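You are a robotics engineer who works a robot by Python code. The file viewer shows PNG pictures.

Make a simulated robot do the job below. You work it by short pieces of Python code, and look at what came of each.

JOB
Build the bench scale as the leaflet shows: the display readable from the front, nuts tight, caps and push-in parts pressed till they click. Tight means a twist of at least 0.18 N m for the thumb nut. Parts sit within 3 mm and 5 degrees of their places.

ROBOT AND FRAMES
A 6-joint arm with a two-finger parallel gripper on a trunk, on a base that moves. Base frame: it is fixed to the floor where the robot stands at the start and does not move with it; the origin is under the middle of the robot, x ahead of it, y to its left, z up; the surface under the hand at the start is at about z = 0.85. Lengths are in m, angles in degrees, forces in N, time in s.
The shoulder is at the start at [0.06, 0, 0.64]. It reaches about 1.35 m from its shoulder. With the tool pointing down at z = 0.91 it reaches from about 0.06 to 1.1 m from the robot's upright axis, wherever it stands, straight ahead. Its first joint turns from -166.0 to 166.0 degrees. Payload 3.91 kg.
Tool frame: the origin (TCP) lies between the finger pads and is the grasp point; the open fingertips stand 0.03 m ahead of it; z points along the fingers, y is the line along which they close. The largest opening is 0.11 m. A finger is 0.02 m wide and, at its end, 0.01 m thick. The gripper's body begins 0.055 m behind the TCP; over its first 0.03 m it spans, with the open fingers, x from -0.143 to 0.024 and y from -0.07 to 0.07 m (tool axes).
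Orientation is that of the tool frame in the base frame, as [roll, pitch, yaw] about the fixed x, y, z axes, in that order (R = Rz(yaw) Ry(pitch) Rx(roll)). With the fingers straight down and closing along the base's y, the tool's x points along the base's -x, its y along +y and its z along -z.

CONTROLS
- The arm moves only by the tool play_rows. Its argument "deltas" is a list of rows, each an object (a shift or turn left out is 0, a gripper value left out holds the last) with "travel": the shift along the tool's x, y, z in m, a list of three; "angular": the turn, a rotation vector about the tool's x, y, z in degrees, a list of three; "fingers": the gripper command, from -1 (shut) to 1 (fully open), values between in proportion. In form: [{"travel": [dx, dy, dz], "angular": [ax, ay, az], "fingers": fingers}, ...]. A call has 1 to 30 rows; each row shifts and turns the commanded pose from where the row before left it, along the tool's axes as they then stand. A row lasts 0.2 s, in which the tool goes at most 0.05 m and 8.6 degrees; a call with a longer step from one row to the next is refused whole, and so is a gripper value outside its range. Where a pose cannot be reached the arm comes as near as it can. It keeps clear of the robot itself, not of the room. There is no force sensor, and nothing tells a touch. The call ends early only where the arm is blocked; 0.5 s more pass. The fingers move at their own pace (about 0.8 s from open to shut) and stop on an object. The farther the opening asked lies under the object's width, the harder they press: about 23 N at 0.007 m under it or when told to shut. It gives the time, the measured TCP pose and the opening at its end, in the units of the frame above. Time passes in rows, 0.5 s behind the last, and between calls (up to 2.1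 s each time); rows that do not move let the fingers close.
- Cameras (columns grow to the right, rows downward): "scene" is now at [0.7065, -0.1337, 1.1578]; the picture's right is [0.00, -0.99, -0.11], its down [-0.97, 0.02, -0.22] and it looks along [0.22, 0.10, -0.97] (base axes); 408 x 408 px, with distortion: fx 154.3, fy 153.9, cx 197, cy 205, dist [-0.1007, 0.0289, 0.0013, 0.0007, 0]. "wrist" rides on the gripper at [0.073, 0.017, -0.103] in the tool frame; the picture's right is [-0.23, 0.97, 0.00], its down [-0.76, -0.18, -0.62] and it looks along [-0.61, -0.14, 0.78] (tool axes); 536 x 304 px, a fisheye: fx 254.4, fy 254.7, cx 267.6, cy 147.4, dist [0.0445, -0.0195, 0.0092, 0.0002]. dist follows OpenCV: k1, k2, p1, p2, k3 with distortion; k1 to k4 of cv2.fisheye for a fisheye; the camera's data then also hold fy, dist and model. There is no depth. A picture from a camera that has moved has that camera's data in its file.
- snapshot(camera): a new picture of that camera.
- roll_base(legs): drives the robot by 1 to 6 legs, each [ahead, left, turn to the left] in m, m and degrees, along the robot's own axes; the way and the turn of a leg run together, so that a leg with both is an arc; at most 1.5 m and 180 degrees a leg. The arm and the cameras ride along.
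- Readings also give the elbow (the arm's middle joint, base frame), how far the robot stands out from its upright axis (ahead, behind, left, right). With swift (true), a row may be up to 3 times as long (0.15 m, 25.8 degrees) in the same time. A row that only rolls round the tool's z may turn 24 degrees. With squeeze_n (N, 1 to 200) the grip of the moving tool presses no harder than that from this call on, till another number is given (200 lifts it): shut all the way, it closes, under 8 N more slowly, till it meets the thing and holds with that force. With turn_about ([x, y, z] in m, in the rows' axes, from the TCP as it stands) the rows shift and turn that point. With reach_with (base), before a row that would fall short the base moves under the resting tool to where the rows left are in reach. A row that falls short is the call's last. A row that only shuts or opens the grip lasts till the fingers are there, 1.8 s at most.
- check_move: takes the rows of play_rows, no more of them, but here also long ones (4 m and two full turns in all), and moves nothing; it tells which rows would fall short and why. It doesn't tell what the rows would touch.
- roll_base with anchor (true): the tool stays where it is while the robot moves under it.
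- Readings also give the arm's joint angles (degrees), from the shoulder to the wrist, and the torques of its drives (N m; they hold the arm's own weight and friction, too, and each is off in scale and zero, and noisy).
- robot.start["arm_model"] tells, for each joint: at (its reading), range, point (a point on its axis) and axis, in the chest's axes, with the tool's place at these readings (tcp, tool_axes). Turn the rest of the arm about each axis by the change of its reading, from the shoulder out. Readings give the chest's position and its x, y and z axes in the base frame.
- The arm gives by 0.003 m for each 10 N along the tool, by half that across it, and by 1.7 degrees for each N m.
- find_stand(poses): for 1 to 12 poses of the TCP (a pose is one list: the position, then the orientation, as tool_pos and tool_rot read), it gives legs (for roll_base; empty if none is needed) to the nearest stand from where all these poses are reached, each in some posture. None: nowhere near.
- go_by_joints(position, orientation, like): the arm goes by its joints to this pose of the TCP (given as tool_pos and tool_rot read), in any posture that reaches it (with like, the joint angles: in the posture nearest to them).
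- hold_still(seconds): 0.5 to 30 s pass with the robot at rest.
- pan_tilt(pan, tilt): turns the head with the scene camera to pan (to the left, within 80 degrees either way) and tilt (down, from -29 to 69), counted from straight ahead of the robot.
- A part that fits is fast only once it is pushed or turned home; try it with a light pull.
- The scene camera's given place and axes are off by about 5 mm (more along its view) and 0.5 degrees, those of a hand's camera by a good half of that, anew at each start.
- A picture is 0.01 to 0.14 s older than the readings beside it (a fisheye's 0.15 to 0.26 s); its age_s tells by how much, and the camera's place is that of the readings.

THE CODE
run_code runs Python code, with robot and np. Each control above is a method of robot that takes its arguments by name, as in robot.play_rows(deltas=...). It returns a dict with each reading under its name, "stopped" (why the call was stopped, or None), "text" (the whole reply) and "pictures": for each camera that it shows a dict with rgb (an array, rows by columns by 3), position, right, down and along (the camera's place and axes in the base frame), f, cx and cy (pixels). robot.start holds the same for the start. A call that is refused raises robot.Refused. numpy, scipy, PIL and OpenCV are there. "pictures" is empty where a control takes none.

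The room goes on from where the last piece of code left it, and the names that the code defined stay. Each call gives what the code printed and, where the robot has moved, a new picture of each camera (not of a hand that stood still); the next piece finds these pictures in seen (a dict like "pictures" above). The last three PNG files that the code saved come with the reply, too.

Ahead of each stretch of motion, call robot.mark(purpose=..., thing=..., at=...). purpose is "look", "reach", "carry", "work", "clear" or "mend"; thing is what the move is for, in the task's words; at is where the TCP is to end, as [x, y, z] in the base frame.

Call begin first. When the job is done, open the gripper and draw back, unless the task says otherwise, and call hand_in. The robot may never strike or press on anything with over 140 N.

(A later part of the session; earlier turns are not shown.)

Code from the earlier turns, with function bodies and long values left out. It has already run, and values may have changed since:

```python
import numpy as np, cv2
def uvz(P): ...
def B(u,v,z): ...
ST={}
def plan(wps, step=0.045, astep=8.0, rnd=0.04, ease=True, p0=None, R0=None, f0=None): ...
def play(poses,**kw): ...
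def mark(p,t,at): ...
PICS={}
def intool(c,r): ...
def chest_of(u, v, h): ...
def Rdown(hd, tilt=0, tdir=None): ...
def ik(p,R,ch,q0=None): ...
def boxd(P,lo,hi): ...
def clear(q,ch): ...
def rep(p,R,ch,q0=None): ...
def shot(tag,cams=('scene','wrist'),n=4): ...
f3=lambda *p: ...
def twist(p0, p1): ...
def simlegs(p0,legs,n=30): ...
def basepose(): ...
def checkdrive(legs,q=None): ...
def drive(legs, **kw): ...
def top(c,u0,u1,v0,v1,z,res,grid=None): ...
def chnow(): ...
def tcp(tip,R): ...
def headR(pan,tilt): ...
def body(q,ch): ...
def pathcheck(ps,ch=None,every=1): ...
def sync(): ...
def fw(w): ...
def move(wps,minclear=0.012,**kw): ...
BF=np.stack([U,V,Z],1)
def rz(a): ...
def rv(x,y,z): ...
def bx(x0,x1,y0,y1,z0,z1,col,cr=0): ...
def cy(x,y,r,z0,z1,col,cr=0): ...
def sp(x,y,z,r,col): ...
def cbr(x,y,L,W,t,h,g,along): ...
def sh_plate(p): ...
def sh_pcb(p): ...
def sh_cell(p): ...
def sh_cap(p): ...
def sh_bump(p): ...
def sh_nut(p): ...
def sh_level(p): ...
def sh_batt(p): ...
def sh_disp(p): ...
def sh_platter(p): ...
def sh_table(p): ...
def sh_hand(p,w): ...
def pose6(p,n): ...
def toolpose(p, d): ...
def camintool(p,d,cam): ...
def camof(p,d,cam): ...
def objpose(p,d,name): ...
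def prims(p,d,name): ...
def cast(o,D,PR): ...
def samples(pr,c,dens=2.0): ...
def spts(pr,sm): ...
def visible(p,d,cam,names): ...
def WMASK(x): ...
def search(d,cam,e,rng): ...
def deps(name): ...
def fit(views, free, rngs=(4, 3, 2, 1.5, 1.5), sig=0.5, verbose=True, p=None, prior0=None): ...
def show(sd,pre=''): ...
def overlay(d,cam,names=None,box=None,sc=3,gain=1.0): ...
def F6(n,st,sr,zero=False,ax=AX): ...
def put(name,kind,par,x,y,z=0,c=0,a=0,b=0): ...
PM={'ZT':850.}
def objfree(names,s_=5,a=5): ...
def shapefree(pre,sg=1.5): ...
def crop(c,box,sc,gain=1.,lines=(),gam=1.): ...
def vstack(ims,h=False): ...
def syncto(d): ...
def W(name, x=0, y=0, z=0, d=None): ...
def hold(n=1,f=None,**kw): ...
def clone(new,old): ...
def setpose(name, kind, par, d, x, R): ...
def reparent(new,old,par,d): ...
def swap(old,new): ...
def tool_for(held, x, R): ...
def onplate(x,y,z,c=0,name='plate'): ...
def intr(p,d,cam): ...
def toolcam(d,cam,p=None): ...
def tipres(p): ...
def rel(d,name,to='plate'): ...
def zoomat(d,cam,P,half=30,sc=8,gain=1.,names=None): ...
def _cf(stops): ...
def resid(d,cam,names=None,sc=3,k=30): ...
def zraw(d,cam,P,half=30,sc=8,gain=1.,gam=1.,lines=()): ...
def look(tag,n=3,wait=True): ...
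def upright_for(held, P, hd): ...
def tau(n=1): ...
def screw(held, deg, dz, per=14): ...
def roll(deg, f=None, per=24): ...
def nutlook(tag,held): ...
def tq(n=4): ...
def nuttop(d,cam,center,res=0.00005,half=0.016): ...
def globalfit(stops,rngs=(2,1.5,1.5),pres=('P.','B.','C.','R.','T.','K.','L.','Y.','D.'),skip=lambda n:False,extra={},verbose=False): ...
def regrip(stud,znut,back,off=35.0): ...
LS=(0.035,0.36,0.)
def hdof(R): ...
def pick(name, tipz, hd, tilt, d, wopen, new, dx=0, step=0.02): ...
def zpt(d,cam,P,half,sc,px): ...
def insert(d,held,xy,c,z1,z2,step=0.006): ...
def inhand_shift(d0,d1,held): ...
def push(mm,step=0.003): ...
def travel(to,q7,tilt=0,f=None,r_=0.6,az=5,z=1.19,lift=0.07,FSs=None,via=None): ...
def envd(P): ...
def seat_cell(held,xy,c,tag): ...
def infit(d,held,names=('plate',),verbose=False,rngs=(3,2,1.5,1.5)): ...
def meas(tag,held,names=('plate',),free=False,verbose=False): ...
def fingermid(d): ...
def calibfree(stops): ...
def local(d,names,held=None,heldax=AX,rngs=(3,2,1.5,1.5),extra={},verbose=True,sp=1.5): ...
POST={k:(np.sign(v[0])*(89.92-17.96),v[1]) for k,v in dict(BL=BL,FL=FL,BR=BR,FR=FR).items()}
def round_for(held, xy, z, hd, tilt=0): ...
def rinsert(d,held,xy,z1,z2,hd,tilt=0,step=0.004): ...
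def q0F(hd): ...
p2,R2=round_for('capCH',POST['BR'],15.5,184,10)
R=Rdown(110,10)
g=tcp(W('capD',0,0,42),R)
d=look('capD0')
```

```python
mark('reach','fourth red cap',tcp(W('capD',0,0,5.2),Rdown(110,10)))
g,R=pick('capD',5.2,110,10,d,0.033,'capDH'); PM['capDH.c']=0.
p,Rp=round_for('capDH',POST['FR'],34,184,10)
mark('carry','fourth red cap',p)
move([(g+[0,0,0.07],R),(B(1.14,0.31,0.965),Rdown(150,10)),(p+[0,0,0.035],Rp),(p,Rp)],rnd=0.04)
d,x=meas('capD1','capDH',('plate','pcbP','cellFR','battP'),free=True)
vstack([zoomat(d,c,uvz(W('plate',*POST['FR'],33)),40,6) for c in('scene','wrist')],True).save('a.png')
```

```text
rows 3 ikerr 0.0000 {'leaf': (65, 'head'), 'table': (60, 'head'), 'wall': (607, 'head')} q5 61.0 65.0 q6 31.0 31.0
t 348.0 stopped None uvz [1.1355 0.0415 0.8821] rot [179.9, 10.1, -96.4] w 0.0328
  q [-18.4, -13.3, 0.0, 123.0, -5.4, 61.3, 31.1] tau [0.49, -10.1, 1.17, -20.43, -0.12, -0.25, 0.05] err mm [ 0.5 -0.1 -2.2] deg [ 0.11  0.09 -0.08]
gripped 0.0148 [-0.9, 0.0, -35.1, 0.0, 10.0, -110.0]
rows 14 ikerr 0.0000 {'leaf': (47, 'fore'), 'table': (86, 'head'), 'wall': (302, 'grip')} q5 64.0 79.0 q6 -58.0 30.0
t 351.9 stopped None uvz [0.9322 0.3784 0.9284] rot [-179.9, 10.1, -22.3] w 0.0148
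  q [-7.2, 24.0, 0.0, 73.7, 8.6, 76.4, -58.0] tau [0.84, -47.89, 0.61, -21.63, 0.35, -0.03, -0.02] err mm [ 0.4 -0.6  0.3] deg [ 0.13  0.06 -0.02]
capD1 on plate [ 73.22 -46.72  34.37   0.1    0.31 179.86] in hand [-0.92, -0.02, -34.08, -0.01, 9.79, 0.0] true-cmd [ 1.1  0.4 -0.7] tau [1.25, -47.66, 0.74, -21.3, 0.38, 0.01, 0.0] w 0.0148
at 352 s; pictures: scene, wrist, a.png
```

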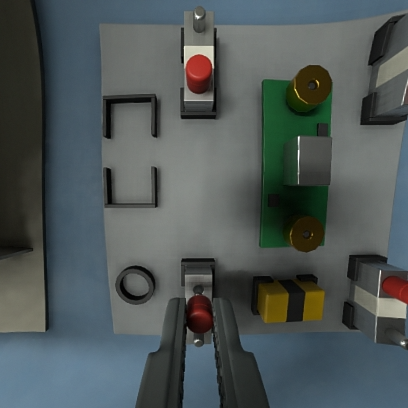

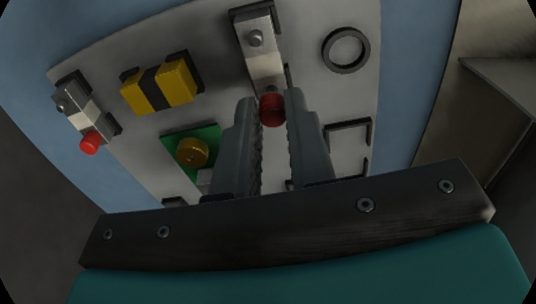

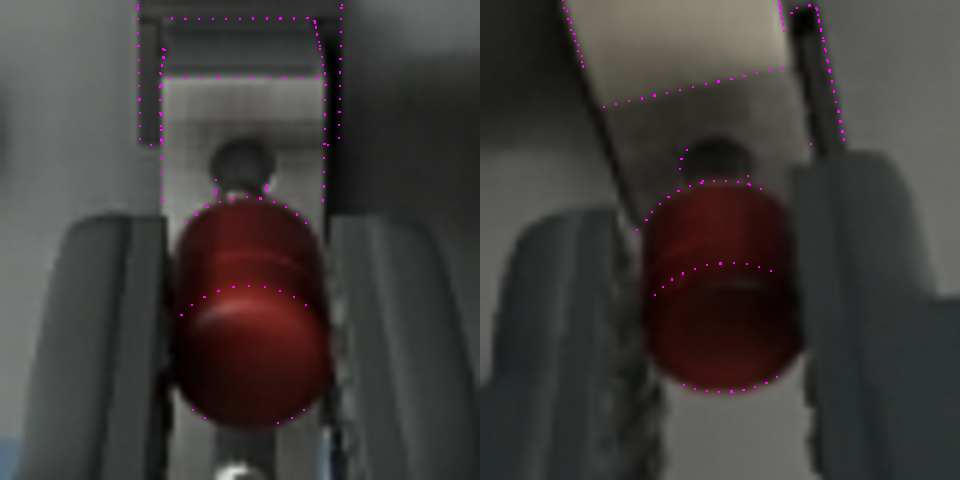

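```python
mark('carry','fourth red cap',round_for('capDH',POST['FR'],22.5,184,10)[0])
rinsert(d,'capDH',POST['FR'],31,22.5,184,10)
d,x=meas('capD2','capDH',('plate','pcbP','cellFR','battP'),free=True)
if x[2]<24 and np.hypot(x[0]-POST['FR'][0],x[1]-POST['FR'][1])<1.0:
    mark('work','fourth red cap',round_for('capDH',POST['FR'],20,184,10)[0])
    syncto(d); p2,R2=round_for('capDH',POST['FR'],15.5,184,10); play(plan([(p2,R2)],step=0.003,ease=False))
    d,x=meas('capD3','capDH',('plate','pcbP','cellFR','battP'),free=True)
    if x[2]<20.5:
        push(-6.2); d,x=meas('capD4','capDH',('plate','pcbP','cellFR','battP'),free=True)
```

```text
rows 5 ikerr 0.0000 {'leaf': (43, 'fore'), 'table': (91, 'head'), 'wall': (302, 'grip')} q5 76.0 76.0 q6 -58.0 -58.0
capD2 on plate [ 71.79 -47.15  23.18   0.09  -0.69 179.83] in hand [-0.96, -0.01, -34.03, -0.01, 10.23, 0.0] true-cmd [-0.4 -0.1  0.7] tau [0.9, -47.91, 0.65, -21.33, 0.37, -0.05, 0.03] w 0.0148
capD3 on plate [  72.03  -47.05   20.16    0.14   -0.08 -179.77] in hand [-1.04, -0.01, -34.04, -0.02, 10.44, 0.0] true-cmd [0.1 0.  4.7] tau [0.63, -38.21, 0.6, -16.33, -0.01, -0.23, 0.01] w 0.0147
capD4 on plate [  72.06  -47.06   20.17    0.14   -0.33 -179.81] in hand [-1.0, -0.01, -34.02, -0.02, 10.52, 0.0] true-cmd [ 0.  -0.  -1.5] tau [-1.81, -48.8, 0.22, -21.71, 0.88, -0.28, -0.02] w 0.0147
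at 357 s; pictures: scene, wrist
```

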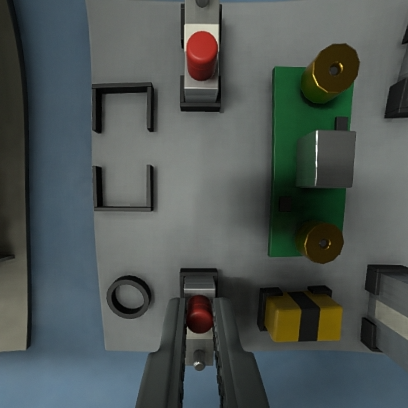

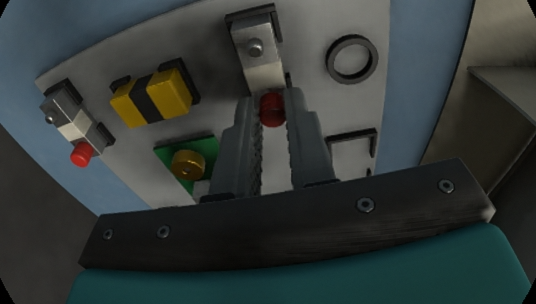

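```python
print({k:round(float(v),2) for k,v in PM.items() if k.startswith(('cell.','bump.','cap.','level.','disp.','platter.','plate.'))})
print({k:round(float(v),2) for k,v in PM.items() if k.startswith(('cellFR.','cellBR.','cellFL.','cellBL.'))})
print(len(PICS), type(PICS))
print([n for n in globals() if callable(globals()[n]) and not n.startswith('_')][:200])
```

```text
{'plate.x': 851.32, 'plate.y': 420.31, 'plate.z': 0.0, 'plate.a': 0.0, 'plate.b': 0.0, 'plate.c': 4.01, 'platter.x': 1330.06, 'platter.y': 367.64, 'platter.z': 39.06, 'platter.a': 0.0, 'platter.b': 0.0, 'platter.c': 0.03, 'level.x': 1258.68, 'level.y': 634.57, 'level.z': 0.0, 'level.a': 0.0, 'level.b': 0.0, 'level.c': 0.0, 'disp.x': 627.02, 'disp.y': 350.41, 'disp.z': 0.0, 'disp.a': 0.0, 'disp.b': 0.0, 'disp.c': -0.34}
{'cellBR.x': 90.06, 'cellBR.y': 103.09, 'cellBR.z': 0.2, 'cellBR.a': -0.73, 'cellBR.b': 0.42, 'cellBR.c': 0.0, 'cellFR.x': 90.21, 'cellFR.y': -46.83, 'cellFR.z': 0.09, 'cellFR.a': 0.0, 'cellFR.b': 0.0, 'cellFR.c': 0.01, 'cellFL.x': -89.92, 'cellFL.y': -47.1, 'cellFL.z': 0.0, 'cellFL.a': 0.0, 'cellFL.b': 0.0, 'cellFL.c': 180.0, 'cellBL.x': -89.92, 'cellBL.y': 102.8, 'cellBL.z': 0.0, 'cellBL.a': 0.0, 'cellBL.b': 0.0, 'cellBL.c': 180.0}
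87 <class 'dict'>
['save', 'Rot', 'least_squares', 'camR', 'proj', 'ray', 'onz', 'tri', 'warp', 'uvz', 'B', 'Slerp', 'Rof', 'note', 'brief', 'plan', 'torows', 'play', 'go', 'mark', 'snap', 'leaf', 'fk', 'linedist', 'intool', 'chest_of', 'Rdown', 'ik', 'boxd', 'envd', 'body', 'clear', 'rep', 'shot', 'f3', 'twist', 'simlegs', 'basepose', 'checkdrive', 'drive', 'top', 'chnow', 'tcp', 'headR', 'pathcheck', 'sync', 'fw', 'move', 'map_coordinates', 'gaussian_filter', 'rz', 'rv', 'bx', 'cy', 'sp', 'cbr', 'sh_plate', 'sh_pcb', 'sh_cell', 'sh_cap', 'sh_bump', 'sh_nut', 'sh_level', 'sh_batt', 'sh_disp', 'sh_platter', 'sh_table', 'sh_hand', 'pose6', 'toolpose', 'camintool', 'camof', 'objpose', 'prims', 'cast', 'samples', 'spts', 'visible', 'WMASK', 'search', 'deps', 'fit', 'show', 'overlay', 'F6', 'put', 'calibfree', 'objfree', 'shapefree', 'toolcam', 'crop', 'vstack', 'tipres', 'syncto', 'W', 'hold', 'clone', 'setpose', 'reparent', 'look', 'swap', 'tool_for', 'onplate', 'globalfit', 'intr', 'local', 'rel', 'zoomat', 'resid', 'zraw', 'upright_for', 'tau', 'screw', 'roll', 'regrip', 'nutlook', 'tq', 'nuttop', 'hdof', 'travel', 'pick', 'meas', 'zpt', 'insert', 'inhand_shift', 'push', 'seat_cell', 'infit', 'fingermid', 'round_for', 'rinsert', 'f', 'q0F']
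at 357 s; pictures: none, as the robot has not moved
```

```python
print({k:round(float(v),2) for k,v in PM.items() if k[:2] in('C.','K.','L.','D.','T.','P.','R.')})
def pinlines(k,po=20.0,r=3.5,h=27.3):
    sx=1 if k[1]=='R' else -1; y=POST[k][1]; x=sx*(89.92+po); L=[]
    a=np.linspace(0,2*np.pi,25)
    for z in (20,h-1): L.append(np.array([uvz(W('plate',x+r*np.cos(t),y+r*np.sin(t),z)) for t in a]))
    return L
ims=[]
for tag,k,cam in (('capD4','FR','scene'),('capD4','FR','wrist'),('capB4','FL','scene'),('capB4','FL','wrist')):
    d_=PICS[tag]; sx=1 if k[1]=='R' else -1
    ims.append(zraw(d_,cam,uvz(W('plate',sx*109.9,POST[k][1],24)),15,14,gain=1.6,lines=pinlines(k)))
vstack(ims,True).save('a.png')
```

```text
{'P.hx': 132.0, 'P.hy': 125.0, 'P.t': 9.84, 'P.yF': -47.09, 'P.yB': 102.81, 'P.c0': -0.0, 'P.cx': 89.92, 'P.cL': 30.64, 'P.cW': 10.67, 'P.w': 2.82, 'P.h': 6.46, 'P.g': 12.16, 'P.po': 17.96, 'P.pr': 2.98, 'P.ph': 28.0, 'P.sx': -20.01, 'P.sd': 50.01, 'P.sy': 28.0, 'P.oh': 6.0, 'P.sr': 2.8, 'P.sh': 24.22, 'P.bx': 89.93, 'P.by': 27.84, 'P.bL': 24.54, 'P.bW': 13.54, 'P.bg': 12.19, 'P.dx': -29.95, 'P.dy': -100.04, 'P.dL': 40.57, 'P.dW': 17.56, 'P.dg': 12.16, 'P.rx': 79.95, 'P.ry': -100.04, 'P.ro': 16.44, 'P.ri': 12.17, 'P.rh': 5.62, 'P.or': 6.0, 'C.L': 29.84, 'C.W': 9.82, 'C.H': 19.44, 'C.b': 7.67, 'C.e': 0.16, 'C.ho': 18.0, 'C.hr': 3.71, 'C.po': 19.51, 'C.pr': 3.5, 'C.ph': 7.75, 'R.r': 7.78, 'R.h': 12.52, 'K.r': 10.82, 'K.h': 18.43, 'L.r': 11.74, 'L.h': 16.71, 'L.gr': 11.69, 'L.gh': -0.09, 'D.L': 39.2, 'D.W': 16.17, 'D.H': 19.58, 'D.a': 33.79, 'D.y0': -4.08, 'D.y1': 12.77, 'T.L': 124.99, 'T.W': 89.68, 'T.H': 14.75}
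at 357 s; pictures: a.png
```

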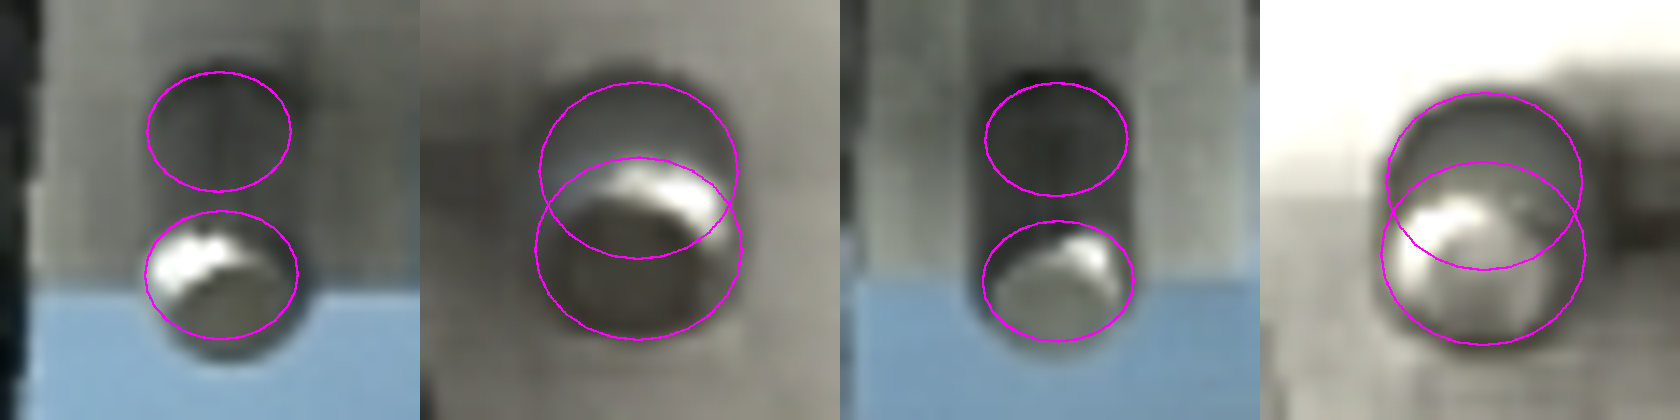

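```python
PM['C.po']=20.0; PM['C.pr']=3.9; PM['C.ph']=8.3
PIN={k:(np.sign(POST[k][0])*109.95,POST[k][1]) for k in POST}
put('capFR','cap','plate',*POST['FR'],20.1); swap('capDH','capFR')
R=Rdown(184,10); g=tcp(W('bumpC',0,0,50),R)
mark('clear','red cap on the front-right post',ST['cp']+[0,0,0.05]); hold(1,fw(0.03))
mark('reach','first black bumper',g)
move([(ST['cp']+[0,0,0.06],None,fw(0.03)),(g+[0,0,0.04],R,fw(0.045)),(g,R,fw(0.045))],rnd=0.04)
d=look('buC0'); local(d,['plate','pcbP','bumpC','level','platter'],extra=objfree(['bumpC'],3,3),sp=2,rngs=(4,3,2,1.5,1.5))
vstack([zoomat(d,c,uvz(W('bumpC',0,0,9)),30,8) for c in('scene','wrist')],True).save('a.png')
```

```text
rows 13 ikerr 0.0000 {'leaf': (52, 'fore'), 'table': (104, 'head'), 'wall': (164, 'grip')} q5 78.0 84.0 q6 -90.0 -58.0
t 361.9 stopped None uvz [1.3546 0.5188 0.9271] rot [180.0, 10.2, -22.1] w 0.0447
  q [24.1, 21.1, 0.0, 78.1, 10.4, 80.3, -89.8] tau [0.5, -44.83, 0.17, -21.05, 0.38, 0.14, 0.03] err mm [-0.4  2.3 -2. ] deg [0.08 0.19 0.2 ]
buC0 s bumpC n56 0.06 | buC0 s level n42 0.35 | buC0 s platter n92 0.37 | buC0 w bumpC n77 0.08 | buC0 w level n13 0.48 | buC0 w platter n34 0.51
buC0#.x -0.14±0.23, buC0#.y 0.34±0.17, buC0#.z 0.83±0.17, buC0#.a 0.07±0.06, buC0#.b 0.00±0.10, buC0#.c 0.03±0.05, buC0#.p 0.09±0.02, buC0#.t -0.01±0.05, bumpC.x 1350.49±0.18, bumpC.y 516.68±0.13
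at 362 s; pictures: scene, wrist, a.png
```

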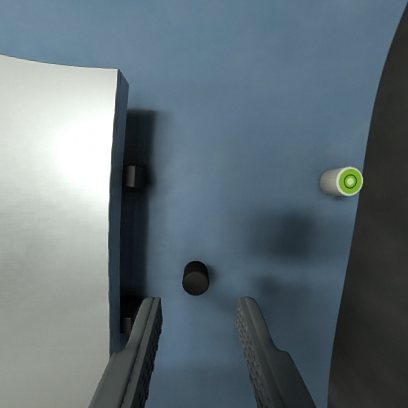

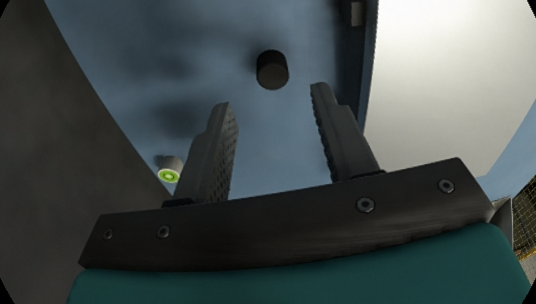

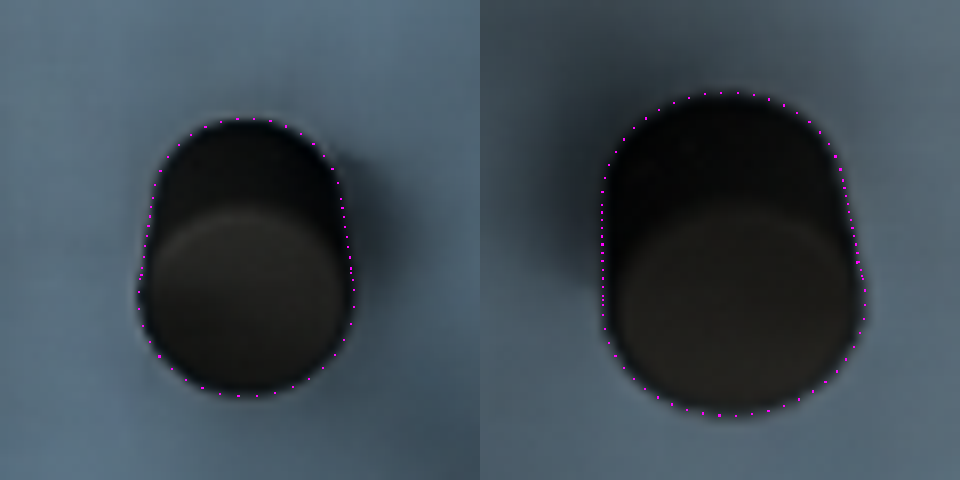

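```python
mark('reach','first black bumper',tcp(W('bumpC',0,0,6.5),Rdown(184,10)))
g,R=pick('bumpC',6.5,184,10,d,0.038,'bumpCH'); PM['bumpCH.c']=0.
p,Rp=round_for('bumpCH',PIN['BR'],35,184,10)
mark('carry','first black bumper',p)
move([(g+[0,0,0.075],R),(p+[0,0,0.035],Rp),(p,Rp)],rnd=0.035)
d,x=meas('buC1','bumpCH',('plate','pcbP','cellBR','battP'),free=True)
vstack([zoomat(d,c,uvz(W('plate',*PIN['BR'],35)),40,6,gain=1.5) for c in('scene','wrist')],True).save('a.png')
```

```text
rows 4 ikerr 0.0000 {'leaf': (372, 'elbow'), 'table': (61, 'head'), 'wall': (162, 'grip')} q5 76.0 79.0 q6 -90.0 -90.0
t 363.6 stopped None uvz [1.3552 0.5165 0.8857] rot [179.8, 10.3, -22.6] w 0.0389
  q [24.2, 21.5, 0.0, 82.1, 10.6, 76.2, -90.2] tau [0.62, -45.59, 0.33, -21.05, 0.53, 0.07, -0.02] err mm [-0.6 -0.3  0.1] deg [-0.07  0.35 -0.26]
gripped 0.0206 [-1.1, 0.0, -36.4, -0.0, 10.0, 176.0]
rows 12 ikerr 0.0000 {'leaf': (119, 'fore'), 'table': (46, 'upper'), 'wall': (150, 'grip')} q5 78.0 88.0 q6 -90.0 -63.0
t 367.6 stopped None uvz [0.959  0.5293 0.9291] rot [179.7, 10.3, -22.6] w 0.0206
  q [-0.3, 37.2, 0.0, 52.0, 9.3, 86.1, -63.5] tau [1.21, -59.2, 0.27, -20.75, 0.43, -0.04, -0.11] err mm [-0.8 -1.5 -1.3] deg [-0.16  0.39 -0.25]
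buC1 on plate [110.46 101.42  34.29  -0.3   -0.15 179.84] in hand [-1.24, -0.06, -35.52, 0.08, 10.38, 0.0] true-cmd [ 0.5 -1.3 -1.6] tau [0.57, -58.83, 0.79, -21.21, 0.37, 0.01, 0.04] w 0.0206
at 368 s; pictures: scene, wrist, a.png
```

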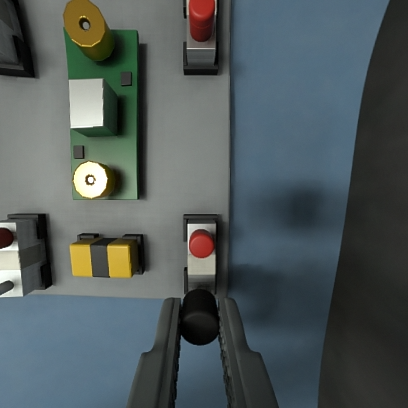

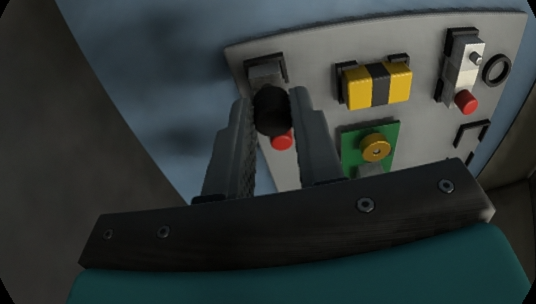

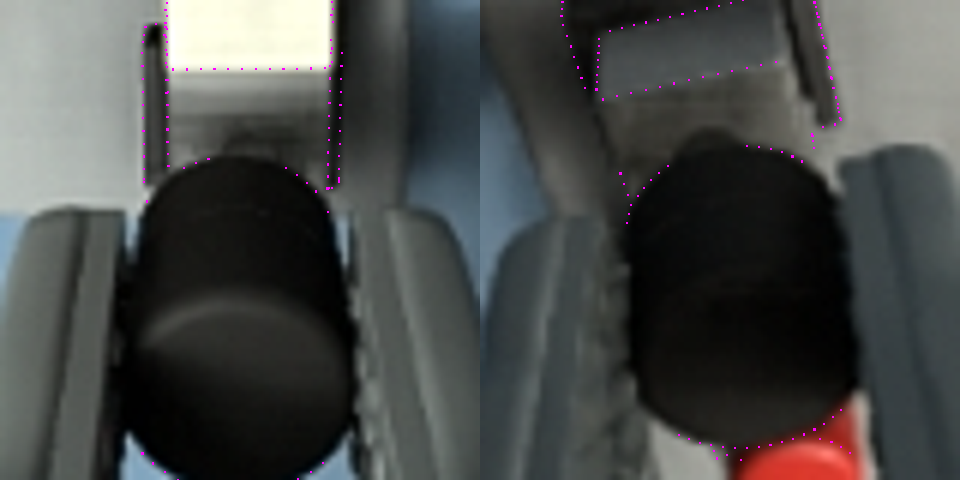

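```python
PIN['BR']=(110.0,102.9); PIN['FR']=(110.05,-47.0)
mark('carry','first black bumper',round_for('bumpCH',PIN['BR'],23,184,10)[0])
rinsert(d,'bumpCH',PIN['BR'],31.5,23,184,10)
d,x=meas('buC2','bumpCH',('plate','pcbP','cellBR','battP'),free=True)
vstack([zoomat(d,c,uvz(W('plate',*PIN['BR'],28)),40,6,gain=1.5) for c in('scene','wrist')],True).save('a.png')
```

```text
rows 5 ikerr 0.0000 {'leaf': (118, 'fore'), 'table': (48, 'upper'), 'wall': (150, 'grip')} q5 85.0 85.0 q6 -64.0 -64.0
buC2 on plate [ 109.53  103.5    23.46    0.16   -0.38 -179.68] in hand [-1.28, -0.03, -35.59, 0.08, 10.56, 0.0] true-cmd [-0.7  0.5  0.6] tau [0.39, -58.36, 0.32, -21.14, 0.46, -0.14, 0.0] w 0.0206
at 370 s; pictures: scene, wrist, a.png
```

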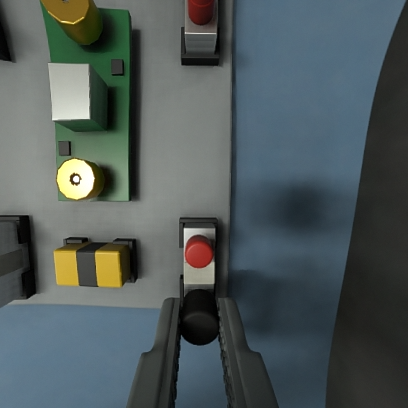

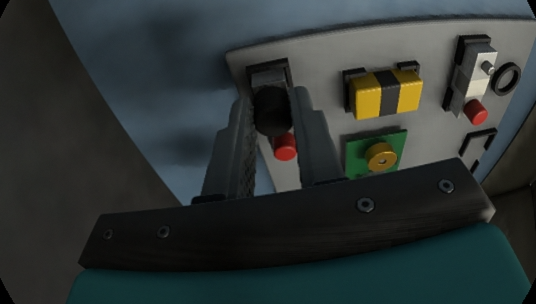

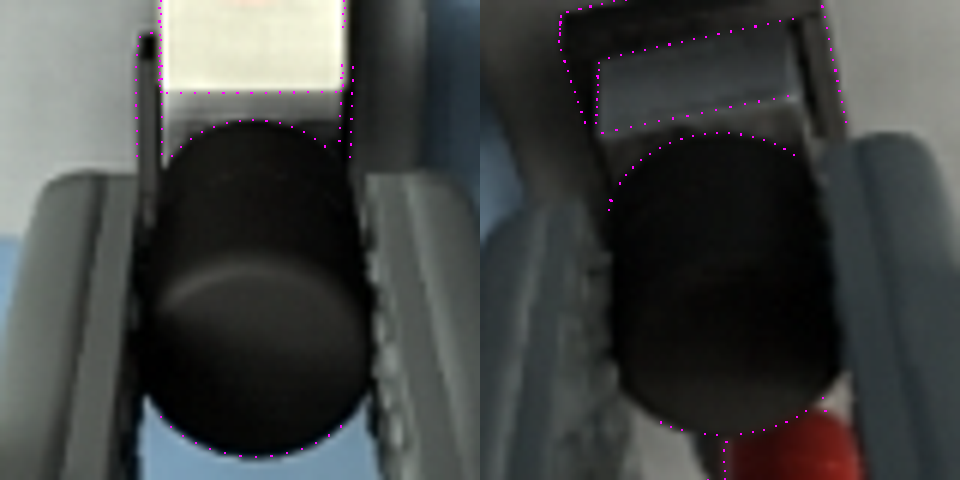

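```python
mark('work','first black bumper',round_for('bumpCH',PIN['BR'],20,184,10)[0])
syncto(d); p2,R2=round_for('bumpCH',PIN['BR'],15.3,184,10); play(plan([(p2,R2)],step=0.003,ease=False))
d,x=meas('buC3','bumpCH',('plate','pcbP','cellBR','battP'),free=True)
vstack([zoomat(d,c,uvz(W('plate',*PIN['BR'],28)),40,6,gain=1.5) for c in('scene','wrist')],True).save('a.png')
```

```text
buC3 on plate [110.13 102.91  20.11   0.01   0.09 179.77] in hand [-1.28, -0.07, -35.65, 0.11, 10.7, 0.0] true-cmd [ 0.3 -0.1  4.9] tau [1.96, -51.75, 0.62, -17.44, -0.11, 0.29, -0.01] w 0.0206
at 371 s; pictures: scene, wrist, a.png
```

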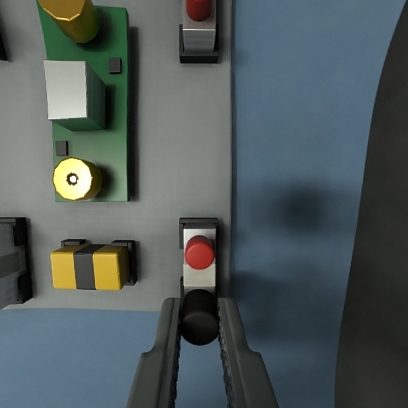

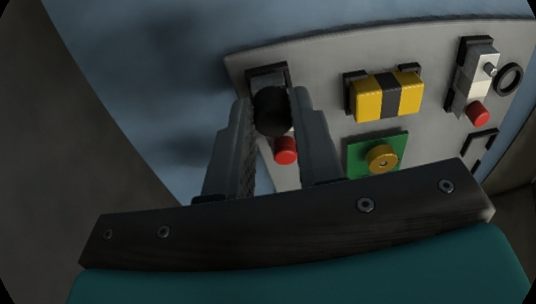

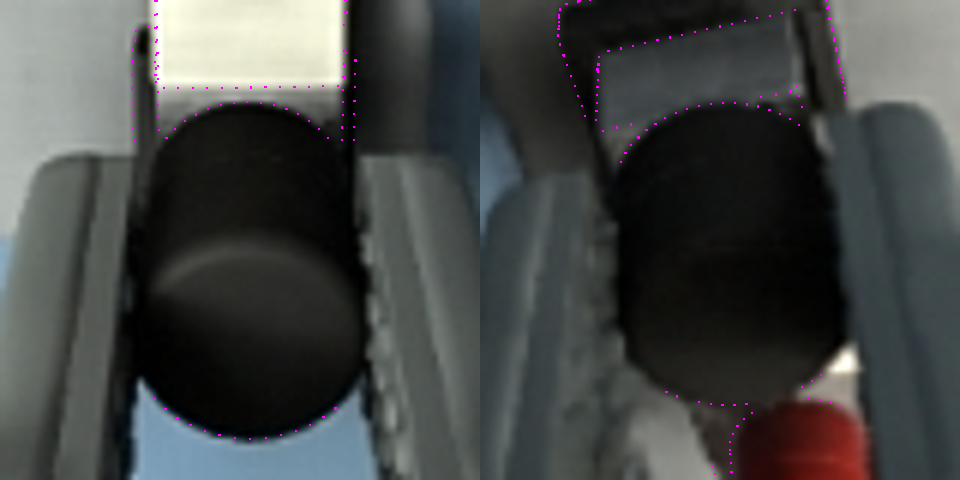

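```python
push(-6.4)
d,x=meas('buC4','bumpCH',('plate','pcbP','cellBR','battP'),free=True)
```

```text
buC4 on plate [109.96 102.96  20.47  -0.05  -0.29 179.78] in hand [-1.26, -0.08, -35.66, 0.12, 10.75, 0.0] true-cmd [-0.1 -0.  -1.1] tau [0.66, -62.02, 0.46, -23.34, 0.66, -0.36, 0.04] w 0.0206
at 373 s; pictures: scene, wrist
```

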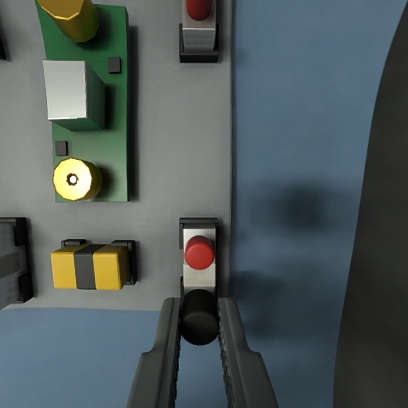

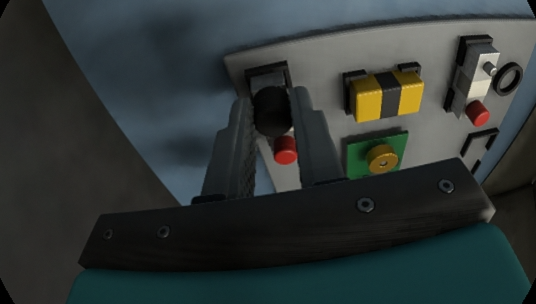

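```python
import copy
keep={k:PM[k] for k in PM if k.startswith('cellBR.')}
for tag in ('buC2','buC3','buC4'):
    d_=PICS[tag]; PM.update(keep)
    sd=local(d_,['plate','pcbP','cellBR','battP'],extra={'cellBR.z':1.,'cellBR.b':2.,'cellBR.y':.5,'cellBR.x':.5},verbose=False,sp=2)
    print(tag,[ (a,round(PM['cellBR.'+a],2),round(sd['cellBR.'+a],2)) for a in 'xyzb'])
PM.update(keep)
# difference picture
a=PICS['buC3']; b=PICS['buC4']
ims=[]
for cam in('scene','wrist'):
    P=uvz(W('plate',100,103,20))
    ims.append(vstack([zraw(a,cam,P,40,6,gain=1.6),zraw(b,cam,P,40,6,gain=1.6)],True))
vstack(ims).save('a.png')
```

```text
buC2 [('x', np.float64(89.83), np.float64(0.23)), ('y', np.float64(103.15), np.float64(0.05)), ('z', np.float64(0.35), np.float64(0.2)), ('b', np.float64(-0.33), np.float64(0.51))]
buC3 [('x', np.float64(90.05), np.float64(0.22)), ('y', np.float64(102.83), np.float64(0.05)), ('z', np.float64(0.38), np.float64(0.19)), ('b', np.float64(0.06), np.float64(0.53))]
buC4 [('x', np.float64(90.05), np.float64(0.22)), ('y', np.float64(102.86), np.float64(0.05)), ('z', np.float64(0.51), np.float64(0.19)), ('b', np.float64(-0.3), np.float64(0.55))]
at 373 s; pictures: a.png
```

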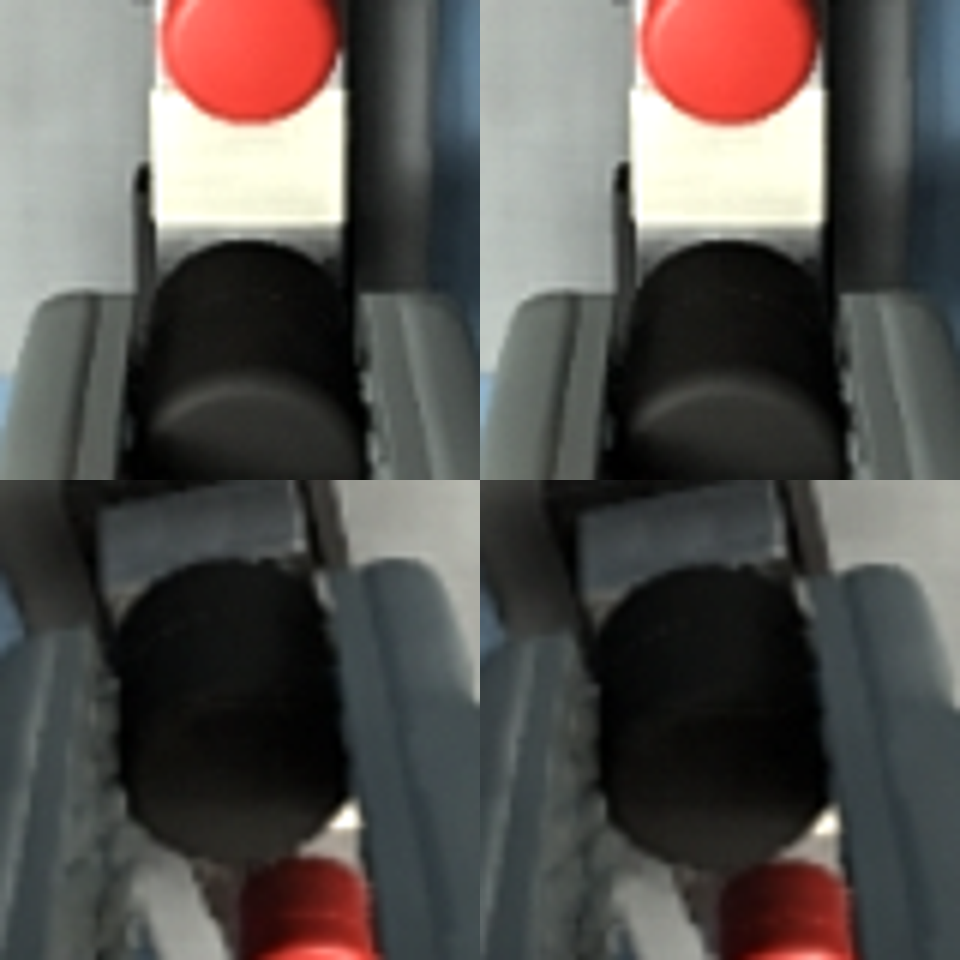

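```python
put('buBR','bump','plate',*PIN['BR'],20.1); swap('bumpCH','buBR')
R=Rdown(184,10); g=tcp(W('bumpD',0,0,50),R)
mark('clear','bumper on the back-right cell',ST['cp']+[0,0,0.05]); hold(1,fw(0.036))
mark('reach','second black bumper',g)
move([(ST['cp']+[0,0,0.055],None,fw(0.036)),(B(1.2,0.33,0.985),R,fw(0.045)),(g+[0,0,0.035],R,fw(0.045)),(g,R,fw(0.045))],rnd=0.04)
d=look('buD0'); local(d,['plate','pcbP','bumpD','platter'],extra=objfree(['bumpD'],3,3),sp=2,rngs=(4,3,2,1.5,1.5))
vstack([zoomat(d,c,uvz(W('bumpD',0,0,9)),30,8) for c in('scene','wrist')],True).save('a.png')
```

```text
rows 16 ikerr 0.0000 {'leaf': (105, 'head'), 'table': (47, 'upper'), 'wall': (150, 'grip')} q5 72.0 89.0 q6 -74.0 -64.0
t 377.1 stopped None uvz [1.2373 0.0708 0.9292] rot [180.0, 10.2, -22.6] w 0.0446
  q [0.5, -17.3, 0.0, 121.2, 9.6, 71.8, -66.6] tau [0.88, -6.02, 0.63, -20.61, 0.48, -0.06, -0.04] err mm [-2.8  0.   0.1] deg [ 0.08  0.18 -0.3 ]
buD0 s bumpD n56 0.06 | buD0 w bumpD n77 0.07 | buD0 w platter n70 0.15
buD0#.x 1.52±0.69, buD0#.y 1.68±0.80, buD0#.z 1.26±0.30, buD0#.a 0.01±0.10, buD0#.b -0.00±0.11, buD0#.c -0.04±0.11, buD0#.p 0.05±0.03, buD0#.t -0.00±0.08, bumpD.x 1235.54±0.65, bumpD.y 72.22±0.71
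at 378 s; pictures: scene, wrist, a.png
```

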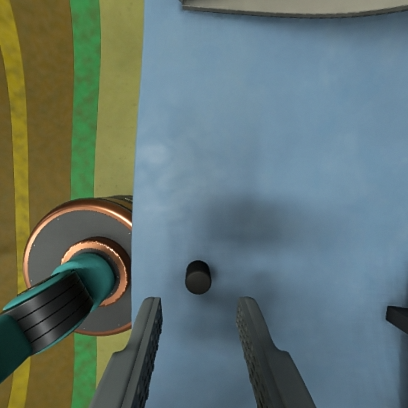

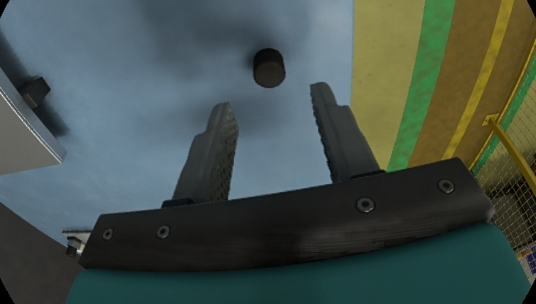

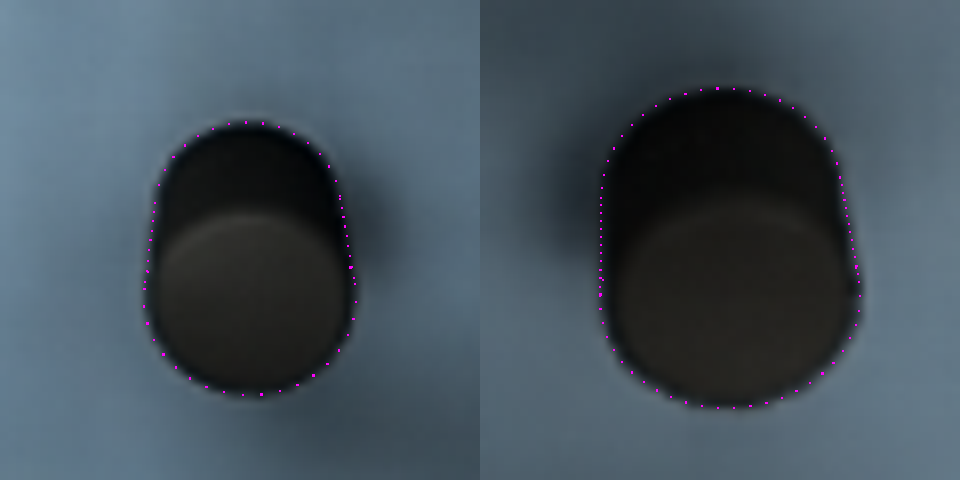

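```python
mark('reach','second black bumper',tcp(W('bumpD',0,0,6.5),Rdown(184,10)))
g,R=pick('bumpD',6.5,184,10,d,0.038,'bumpDH'); PM['bumpDH.c']=0.
p,Rp=round_for('bumpDH',PIN['FR'],35,184,10)
mark('carry','second black bumper',p)
move([(g+[0,0,0.07],R),(B(1.2,0.33,0.97),R),(p+[0,0,0.035],Rp),(p,Rp)],rnd=0.04)
d,x=meas('buD1','bumpDH',('plate','pcbP','cellFR','battP'),free=True)
vstack([zoomat(d,c,uvz(W('plate',*PIN['FR'],35)),40,6,gain=1.5) for c in('scene','wrist')],True).save('a.png')
```

```text
rows 4 ikerr 0.0000 {'leaf': (125, 'head'), 'table': (61, 'head'), 'wall': (608, 'grip')} q5 67.0 71.0 q6 -68.0 -67.0
t 378.8 stopped None uvz [1.2394 0.0724 0.8853] rot [179.8, 9.9, -22.1] w 0.0386
  q [0.7, -16.4, 0.0, 125.2, 9.9, 67.3, -68.2] tau [0.2, -7.71, -0.02, -20.63, 0.37, -0.04, 0.05] err mm [-1.3  0.5 -0.3] deg [-0.22 -0.02  0.23]
gripped 0.0212 [-1.1, -0.0, -36.4, -0.0, 10.0, 176.0]
rows 14 ikerr 0.0000 {'leaf': (71, 'fore'), 'table': (87, 'head'), 'wall': (299, 'grip')} q5 70.0 79.0 q6 -74.0 -60.0
t 382.8 stopped None uvz [0.9688 0.3774 0.9273] rot [179.7, 9.9, -22.1] w 0.0212
  q [-5.2, 22.0, 0.0, 76.8, 8.9, 76.1, -60.5] tau [0.95, -45.89, 0.45, -21.24, 0.43, -0.05, -0.01] err mm [-2.5 -3.3 -3.1] deg [-0.31  0.02  0.25]
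buD1 on plate [ 108.47  -49.5    32.98   -0.27   -0.32 -179.7 ] in hand [-0.94, -0.09, -35.66, 0.04, 10.28, 0.0] true-cmd [-1.4 -2.5 -2.8] tau [0.23, -45.83, 0.72, -21.26, 0.42, 0.05, 0.06] w 0.0212
at 383 s; pictures: scene, wrist, a.png
```

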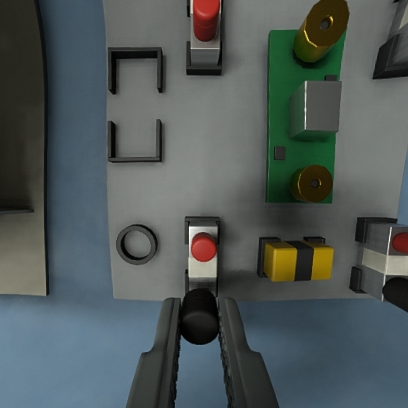

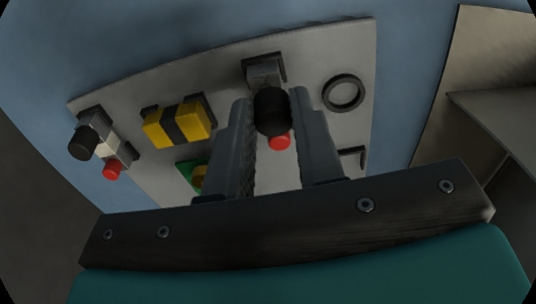

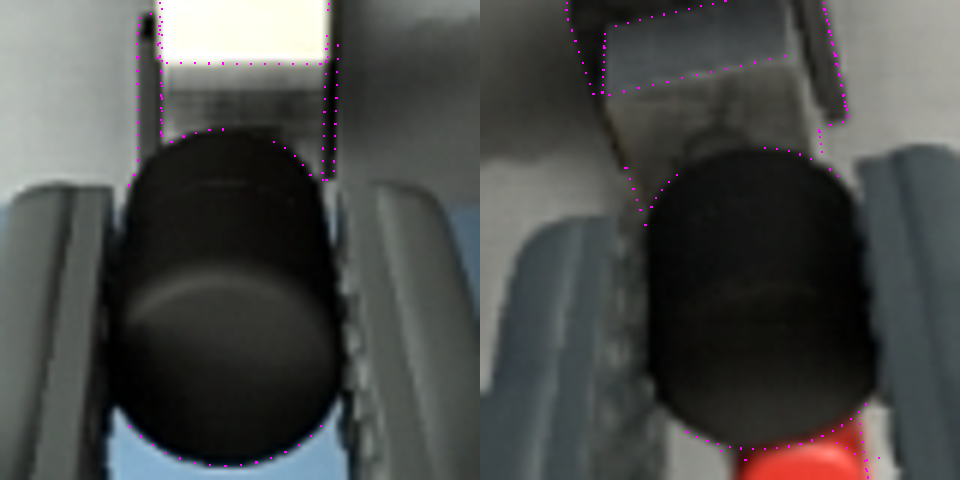

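```python
def seat_round(d,held,xy,hd,tilt,names,tag,thing,zs=20.0,z1=31.5,z2=23,over=4.7,tol=1.0):
    mark('carry',thing,round_for(held,xy,z2,hd,tilt)[0])
    rinsert(d,held,xy,z1,z2,hd,tilt)
    d,x=meas(tag+'2',held,names,free=True)
    if not(x[2]<z2+1.5 and np.hypot(x[0]-xy[0],x[1]-xy[1])<tol): print('CHECK'); return d,x
    mark('work',thing,round_for(held,xy,zs,hd,tilt)[0])
    syncto(d); p2,R2=round_for(held,xy,zs-over,hd,tilt); play(plan([(p2,R2)],step=0.003,ease=False))
    d,x=meas(tag+'3',held,names,free=True)
    if x[2]>zs+0.6: print('NOT HOME'); return d,x
    e=(toolpose(PM,d)[0]-BF.T@ST['cp'])[2]*1000
    push(-(e+1.7)); d,x=meas(tag+'4',held,names,free=True)
    return d,x
d,x=seat_round(d,'bumpDH',PIN['FR'],184,10,('plate','pcbP','cellFR','battP'),'buD','second black bumper',z1=32)
```

```text
rows 5 ikerr 0.0000 {'leaf': (69, 'fore'), 'table': (93, 'head'), 'wall': (300, 'grip')} q5 75.0 76.0 q6 -61.0 -61.0
buD2 on plate [110.55 -46.2   23.34   0.18  -0.53 179.77] in hand [-1.04, -0.04, -35.74, 0.05, 10.46, 0.0] true-cmd [0.1 0.7 0.5] tau [1.01, -44.96, 0.88, -21.01, 0.17, -0.21, 0.01] w 0.0212
buD3 on plate [110.18 -47.05  19.96   0.01   0.06 179.75] in hand [-1.04, -0.07, -35.67, 0.12, 10.43, 0.0] true-cmd [ 0.2 -0.1  4.6] tau [-0.32, -37.79, 0.07, -16.48, 0.4, 0.11, -0.04] w 0.0212
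buD4 on plate [ 109.56  -47.06   20.37   -0.24   -0.06 -179.79] in hand [-1.07, -0.1, -35.72, 0.14, 10.73, 0.0] true-cmd [-0.4 -0.  -1.3] tau [0.51, -49.7, 0.31, -23.0, 0.48, -0.01, -0.09] w 0.0212
at 388 s; pictures: scene, wrist
```

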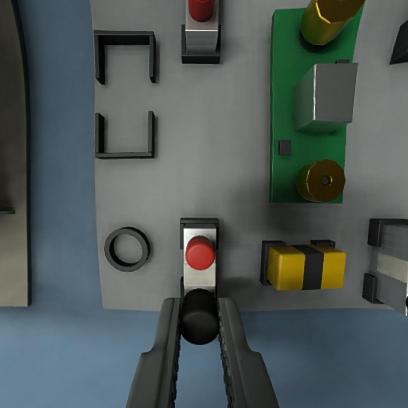

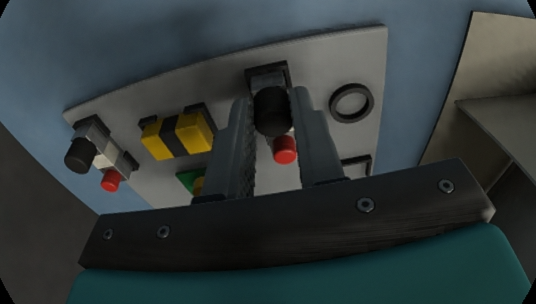

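```python
chL=chest_of(*LS)
def q0L(hd): return [0,20,0,80,0,80,((0-hd+180)%360)-180]
for nm,P in (('bumpA',W('bumpA',0,0,6.5)),('bumpB',W('bumpB',0,0,6.5)),('pinFL',W('plate',*PIN['FL'],26)),('pinBL',W('plate',*PIN['BL'],26)),('disp',W('disp',0,0,8)),('dispP',W('plate',-29.95,-100,8))):
    for hd in ((4,45,90,-45) if nm=='bumpB' else (4,)):
        for tilt in (0,10):
            R=Rdown(hd,tilt); print(nm,hd,tilt,rep(tcp(P,R),R,chL,q0L(hd)))
```

```text
bumpA 4 0 leaf 190 grip table 48 head wall 211 grip q2 0 q3 110 q6 6
bumpA 4 10 leaf 189 grip table 61 head wall 212 grip q2 -3 q3 114 q6 7
bumpB 4 0 leaf 9 head table 48 head wall 289 elbow q2 -11 q3 121 q6 -42
bumpB 4 10 leaf 26 head table 61 head wall 266 elbow q2 -14 q3 123 q6 -49
bumpB 45 0 leaf 32 head table 48 head wall 289 elbow q2 -11 q3 121 q6 -83
bumpB 45 10 leaf 44 head table 61 head wall 283 elbow q2 -11 q3 121 q6 -92
bumpB 90 0 leaf 59 grip table 48 head wall 289 elbow q2 -11 q3 121 q6 -128
bumpB 90 10 leaf 59 grip table 61 head wall 305 elbow q2 -8 q3 119 q6 -134
bumpB -45 0 leaf 58 head table 48 head wall 289 elbow q2 -11 q3 121 q6 6
bumpB -45 10 leaf 65 head table 61 head wall 265 elbow q2 -15 q3 124 q6 7
pinFL 4 0 leaf 103 grip table 77 head wall 317 grip q2 6 q3 99 q6 -3
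pinFL 4 10 leaf 101 wrist table 90 head wall 318 grip q2 2 q3 104 q6 -4
pinBL 4 0 leaf 235 fore table 77 head wall 167 grip q2 7 q3 98 q6 9
pinBL 4 10 leaf 237 grip table 90 head wall 168 grip q2 3 q3 103 q6 10
disp 4 0 leaf 79 grip table 49 head wall 332 grip q2 -4 q3 114 q6 -5
disp 4 10 leaf 81 grip table 62 head wall 333 elbow q2 -7 q3 118 q6 -6
dispP 4 0 leaf 57 wrist table 59 head wall 342 upper q2 14 q3 90 q6 -7
dispP 4 10 leaf 54 wrist table 72 head wall 342 upper q2 11 q3 95 q6 -8
at 388 s; pictures: none, as the robot has not moved
```

```python
put('buFR','bump','plate',*PIN['FR'],20.1); swap('bumpDH','buFR')
mark('clear','bumper on the front-right cell',ST['cp']+[0,0,0.07]); hold(1,fw(0.036))
R=Rdown(4,10); g=tcp(W('bumpA',0,0,50),R)
mark('reach','third black bumper',g)
r=travel('L',1,tilt=10,f=fw(0.045),via=B(1.07,0.33,1.08))
print(uvz(ST['cp']))
```

```text
rows 11 ikerr 0.0000 {'leaf': (67, 'grip'), 'table': (118, 'head'), 'wall': (300, 'grip')} q5 77.0 92.0 q6 -60.0 2.0
end [ 0.0349  0.36   -0.    ] base-table 0.025 base-wall 0.11 min v -0.52 {'leaf': (np.float64(0.107), 'head'), 'table': (np.float64(0.224), 'upper'), 'wall': (np.float64(0.266), 'grip')}
[[1.16, 0.15], [1.04, 0.1], [0.92, 0.08], [0.79, 0.08], [0.67, 0.11], [0.56, 0.16], [0.56, 0.16], [0.56, 0.16], [0.57, 0.16], [0.57, 0.16], [0.57, 0.16], [0.58, 0.21], [0.59, 0.26], [0.6, 0.32], [0.61, 0.37], [0.63, 0.42]]
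base [ 0.0471  0.3705 -0.4   ] None cut short: leg 1
[0.6436 0.4238 1.1912]
at 402 s; pictures: scene, wrist
```

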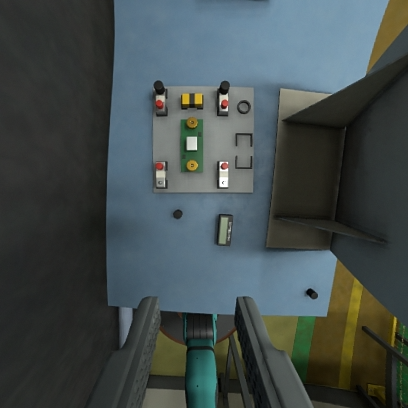

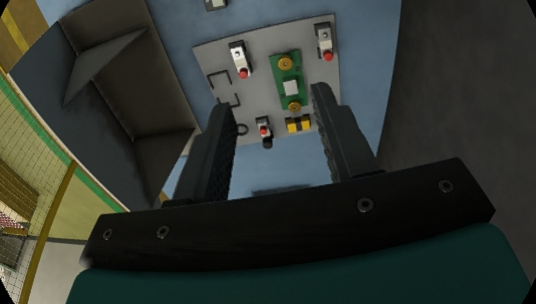

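```python
print(r['text'])
move([(g+[0,0,0.06],R,fw(0.045)),(g,R,fw(0.045))],rnd=0.04)
d=look('buA0'); local(d,['plate','pcbP','bumpA','cellBL','cellFL','disp'],extra=objfree(['bumpA','disp'],3,3),sp=3,rngs=(5,3,2,1.5,1.5))
vstack([zoomat(d,c,uvz(W('bumpA',0,0,9)),30,8) for c in('scene','wrist')],True).save('a.png')
```

```text
time: 402.5
tool_pos: [0.7648, 0.0948, 1.1912]
tool_rot: [179.9, 9.9, 157.4]
grip_width: 0.0448
joint angles: [-5.7, -6.7, 0.0, 84.5, -0.3, 92.2, 1.8]
joint torques: [-0.11, -15.65, 0.25, -20.48, 0.03, -0.33, 0.02]
elbow: [0.2382, 0.297, 1.2362]
robot x, y, heading: [0.2064, 0.3113, -26.7]
stands out: [0.698, 0.305, 0.305, 0.305]
chest position: [0.2623, 0.2863, 0.64]
chest axes: [[0.895, -0.4461, -0.0023], [0.4461, 0.895, 0.0001], [0.002, -0.0011, 1.0]]
head pan, tilt: [0.0, 15.0]
cut short: leg 1
rows 7 ikerr 0.0000 {'leaf': (174, 'grip'), 'table': (104, 'head'), 'wall': (212, 'grip')} q5 64.0 89.0 q6 2.0 7.0
t 404.4 stopped None uvz [0.6544 0.4709 0.9283] rot [180.0, 9.9, 157.4] w 0.0448
  q [-10.7, -6.5, 0.0, 112.0, -1.3, 64.5, 7.3] tau [1.14, -17.77, 0.54, -21.08, 0.09, -0.31, -0.05] err mm [ 0.  -0.7 -0.8] deg [ 0.04  0.09 -0.3 ]
buA0 s plate n234 0.17 | buA0 s pcbP n119 0.22 | buA0 s bumpA n56 0.19 | buA0 s cellBL n147 0.27 | buA0 s cellFL n92 0.27 | buA0 s disp n182 0.23 | buA0 w plate n40 0.16 | buA0 w bumpA n77 0.12 | buA0 w cellFL n6 0.15 | buA0 w disp n285 0.17
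buA0#.x -0.80±0.07, buA0#.y -0.93±0.08, buA0#.z 0.18±0.10, buA0#.a 0.02±0.03, buA0#.b 0.05±0.05, buA0#.c 0.10±0.02, buA0#.p -0.17±0.01, buA0#.t 0.03±0.03, bumpA.x 658.85±0.09, bumpA.y 471.44±0.08, disp.x 626.86±0.09, disp.y 349.87±0.11, disp.c -0.29±0.09
at 405 s; pictures: scene, wrist, a.png
```

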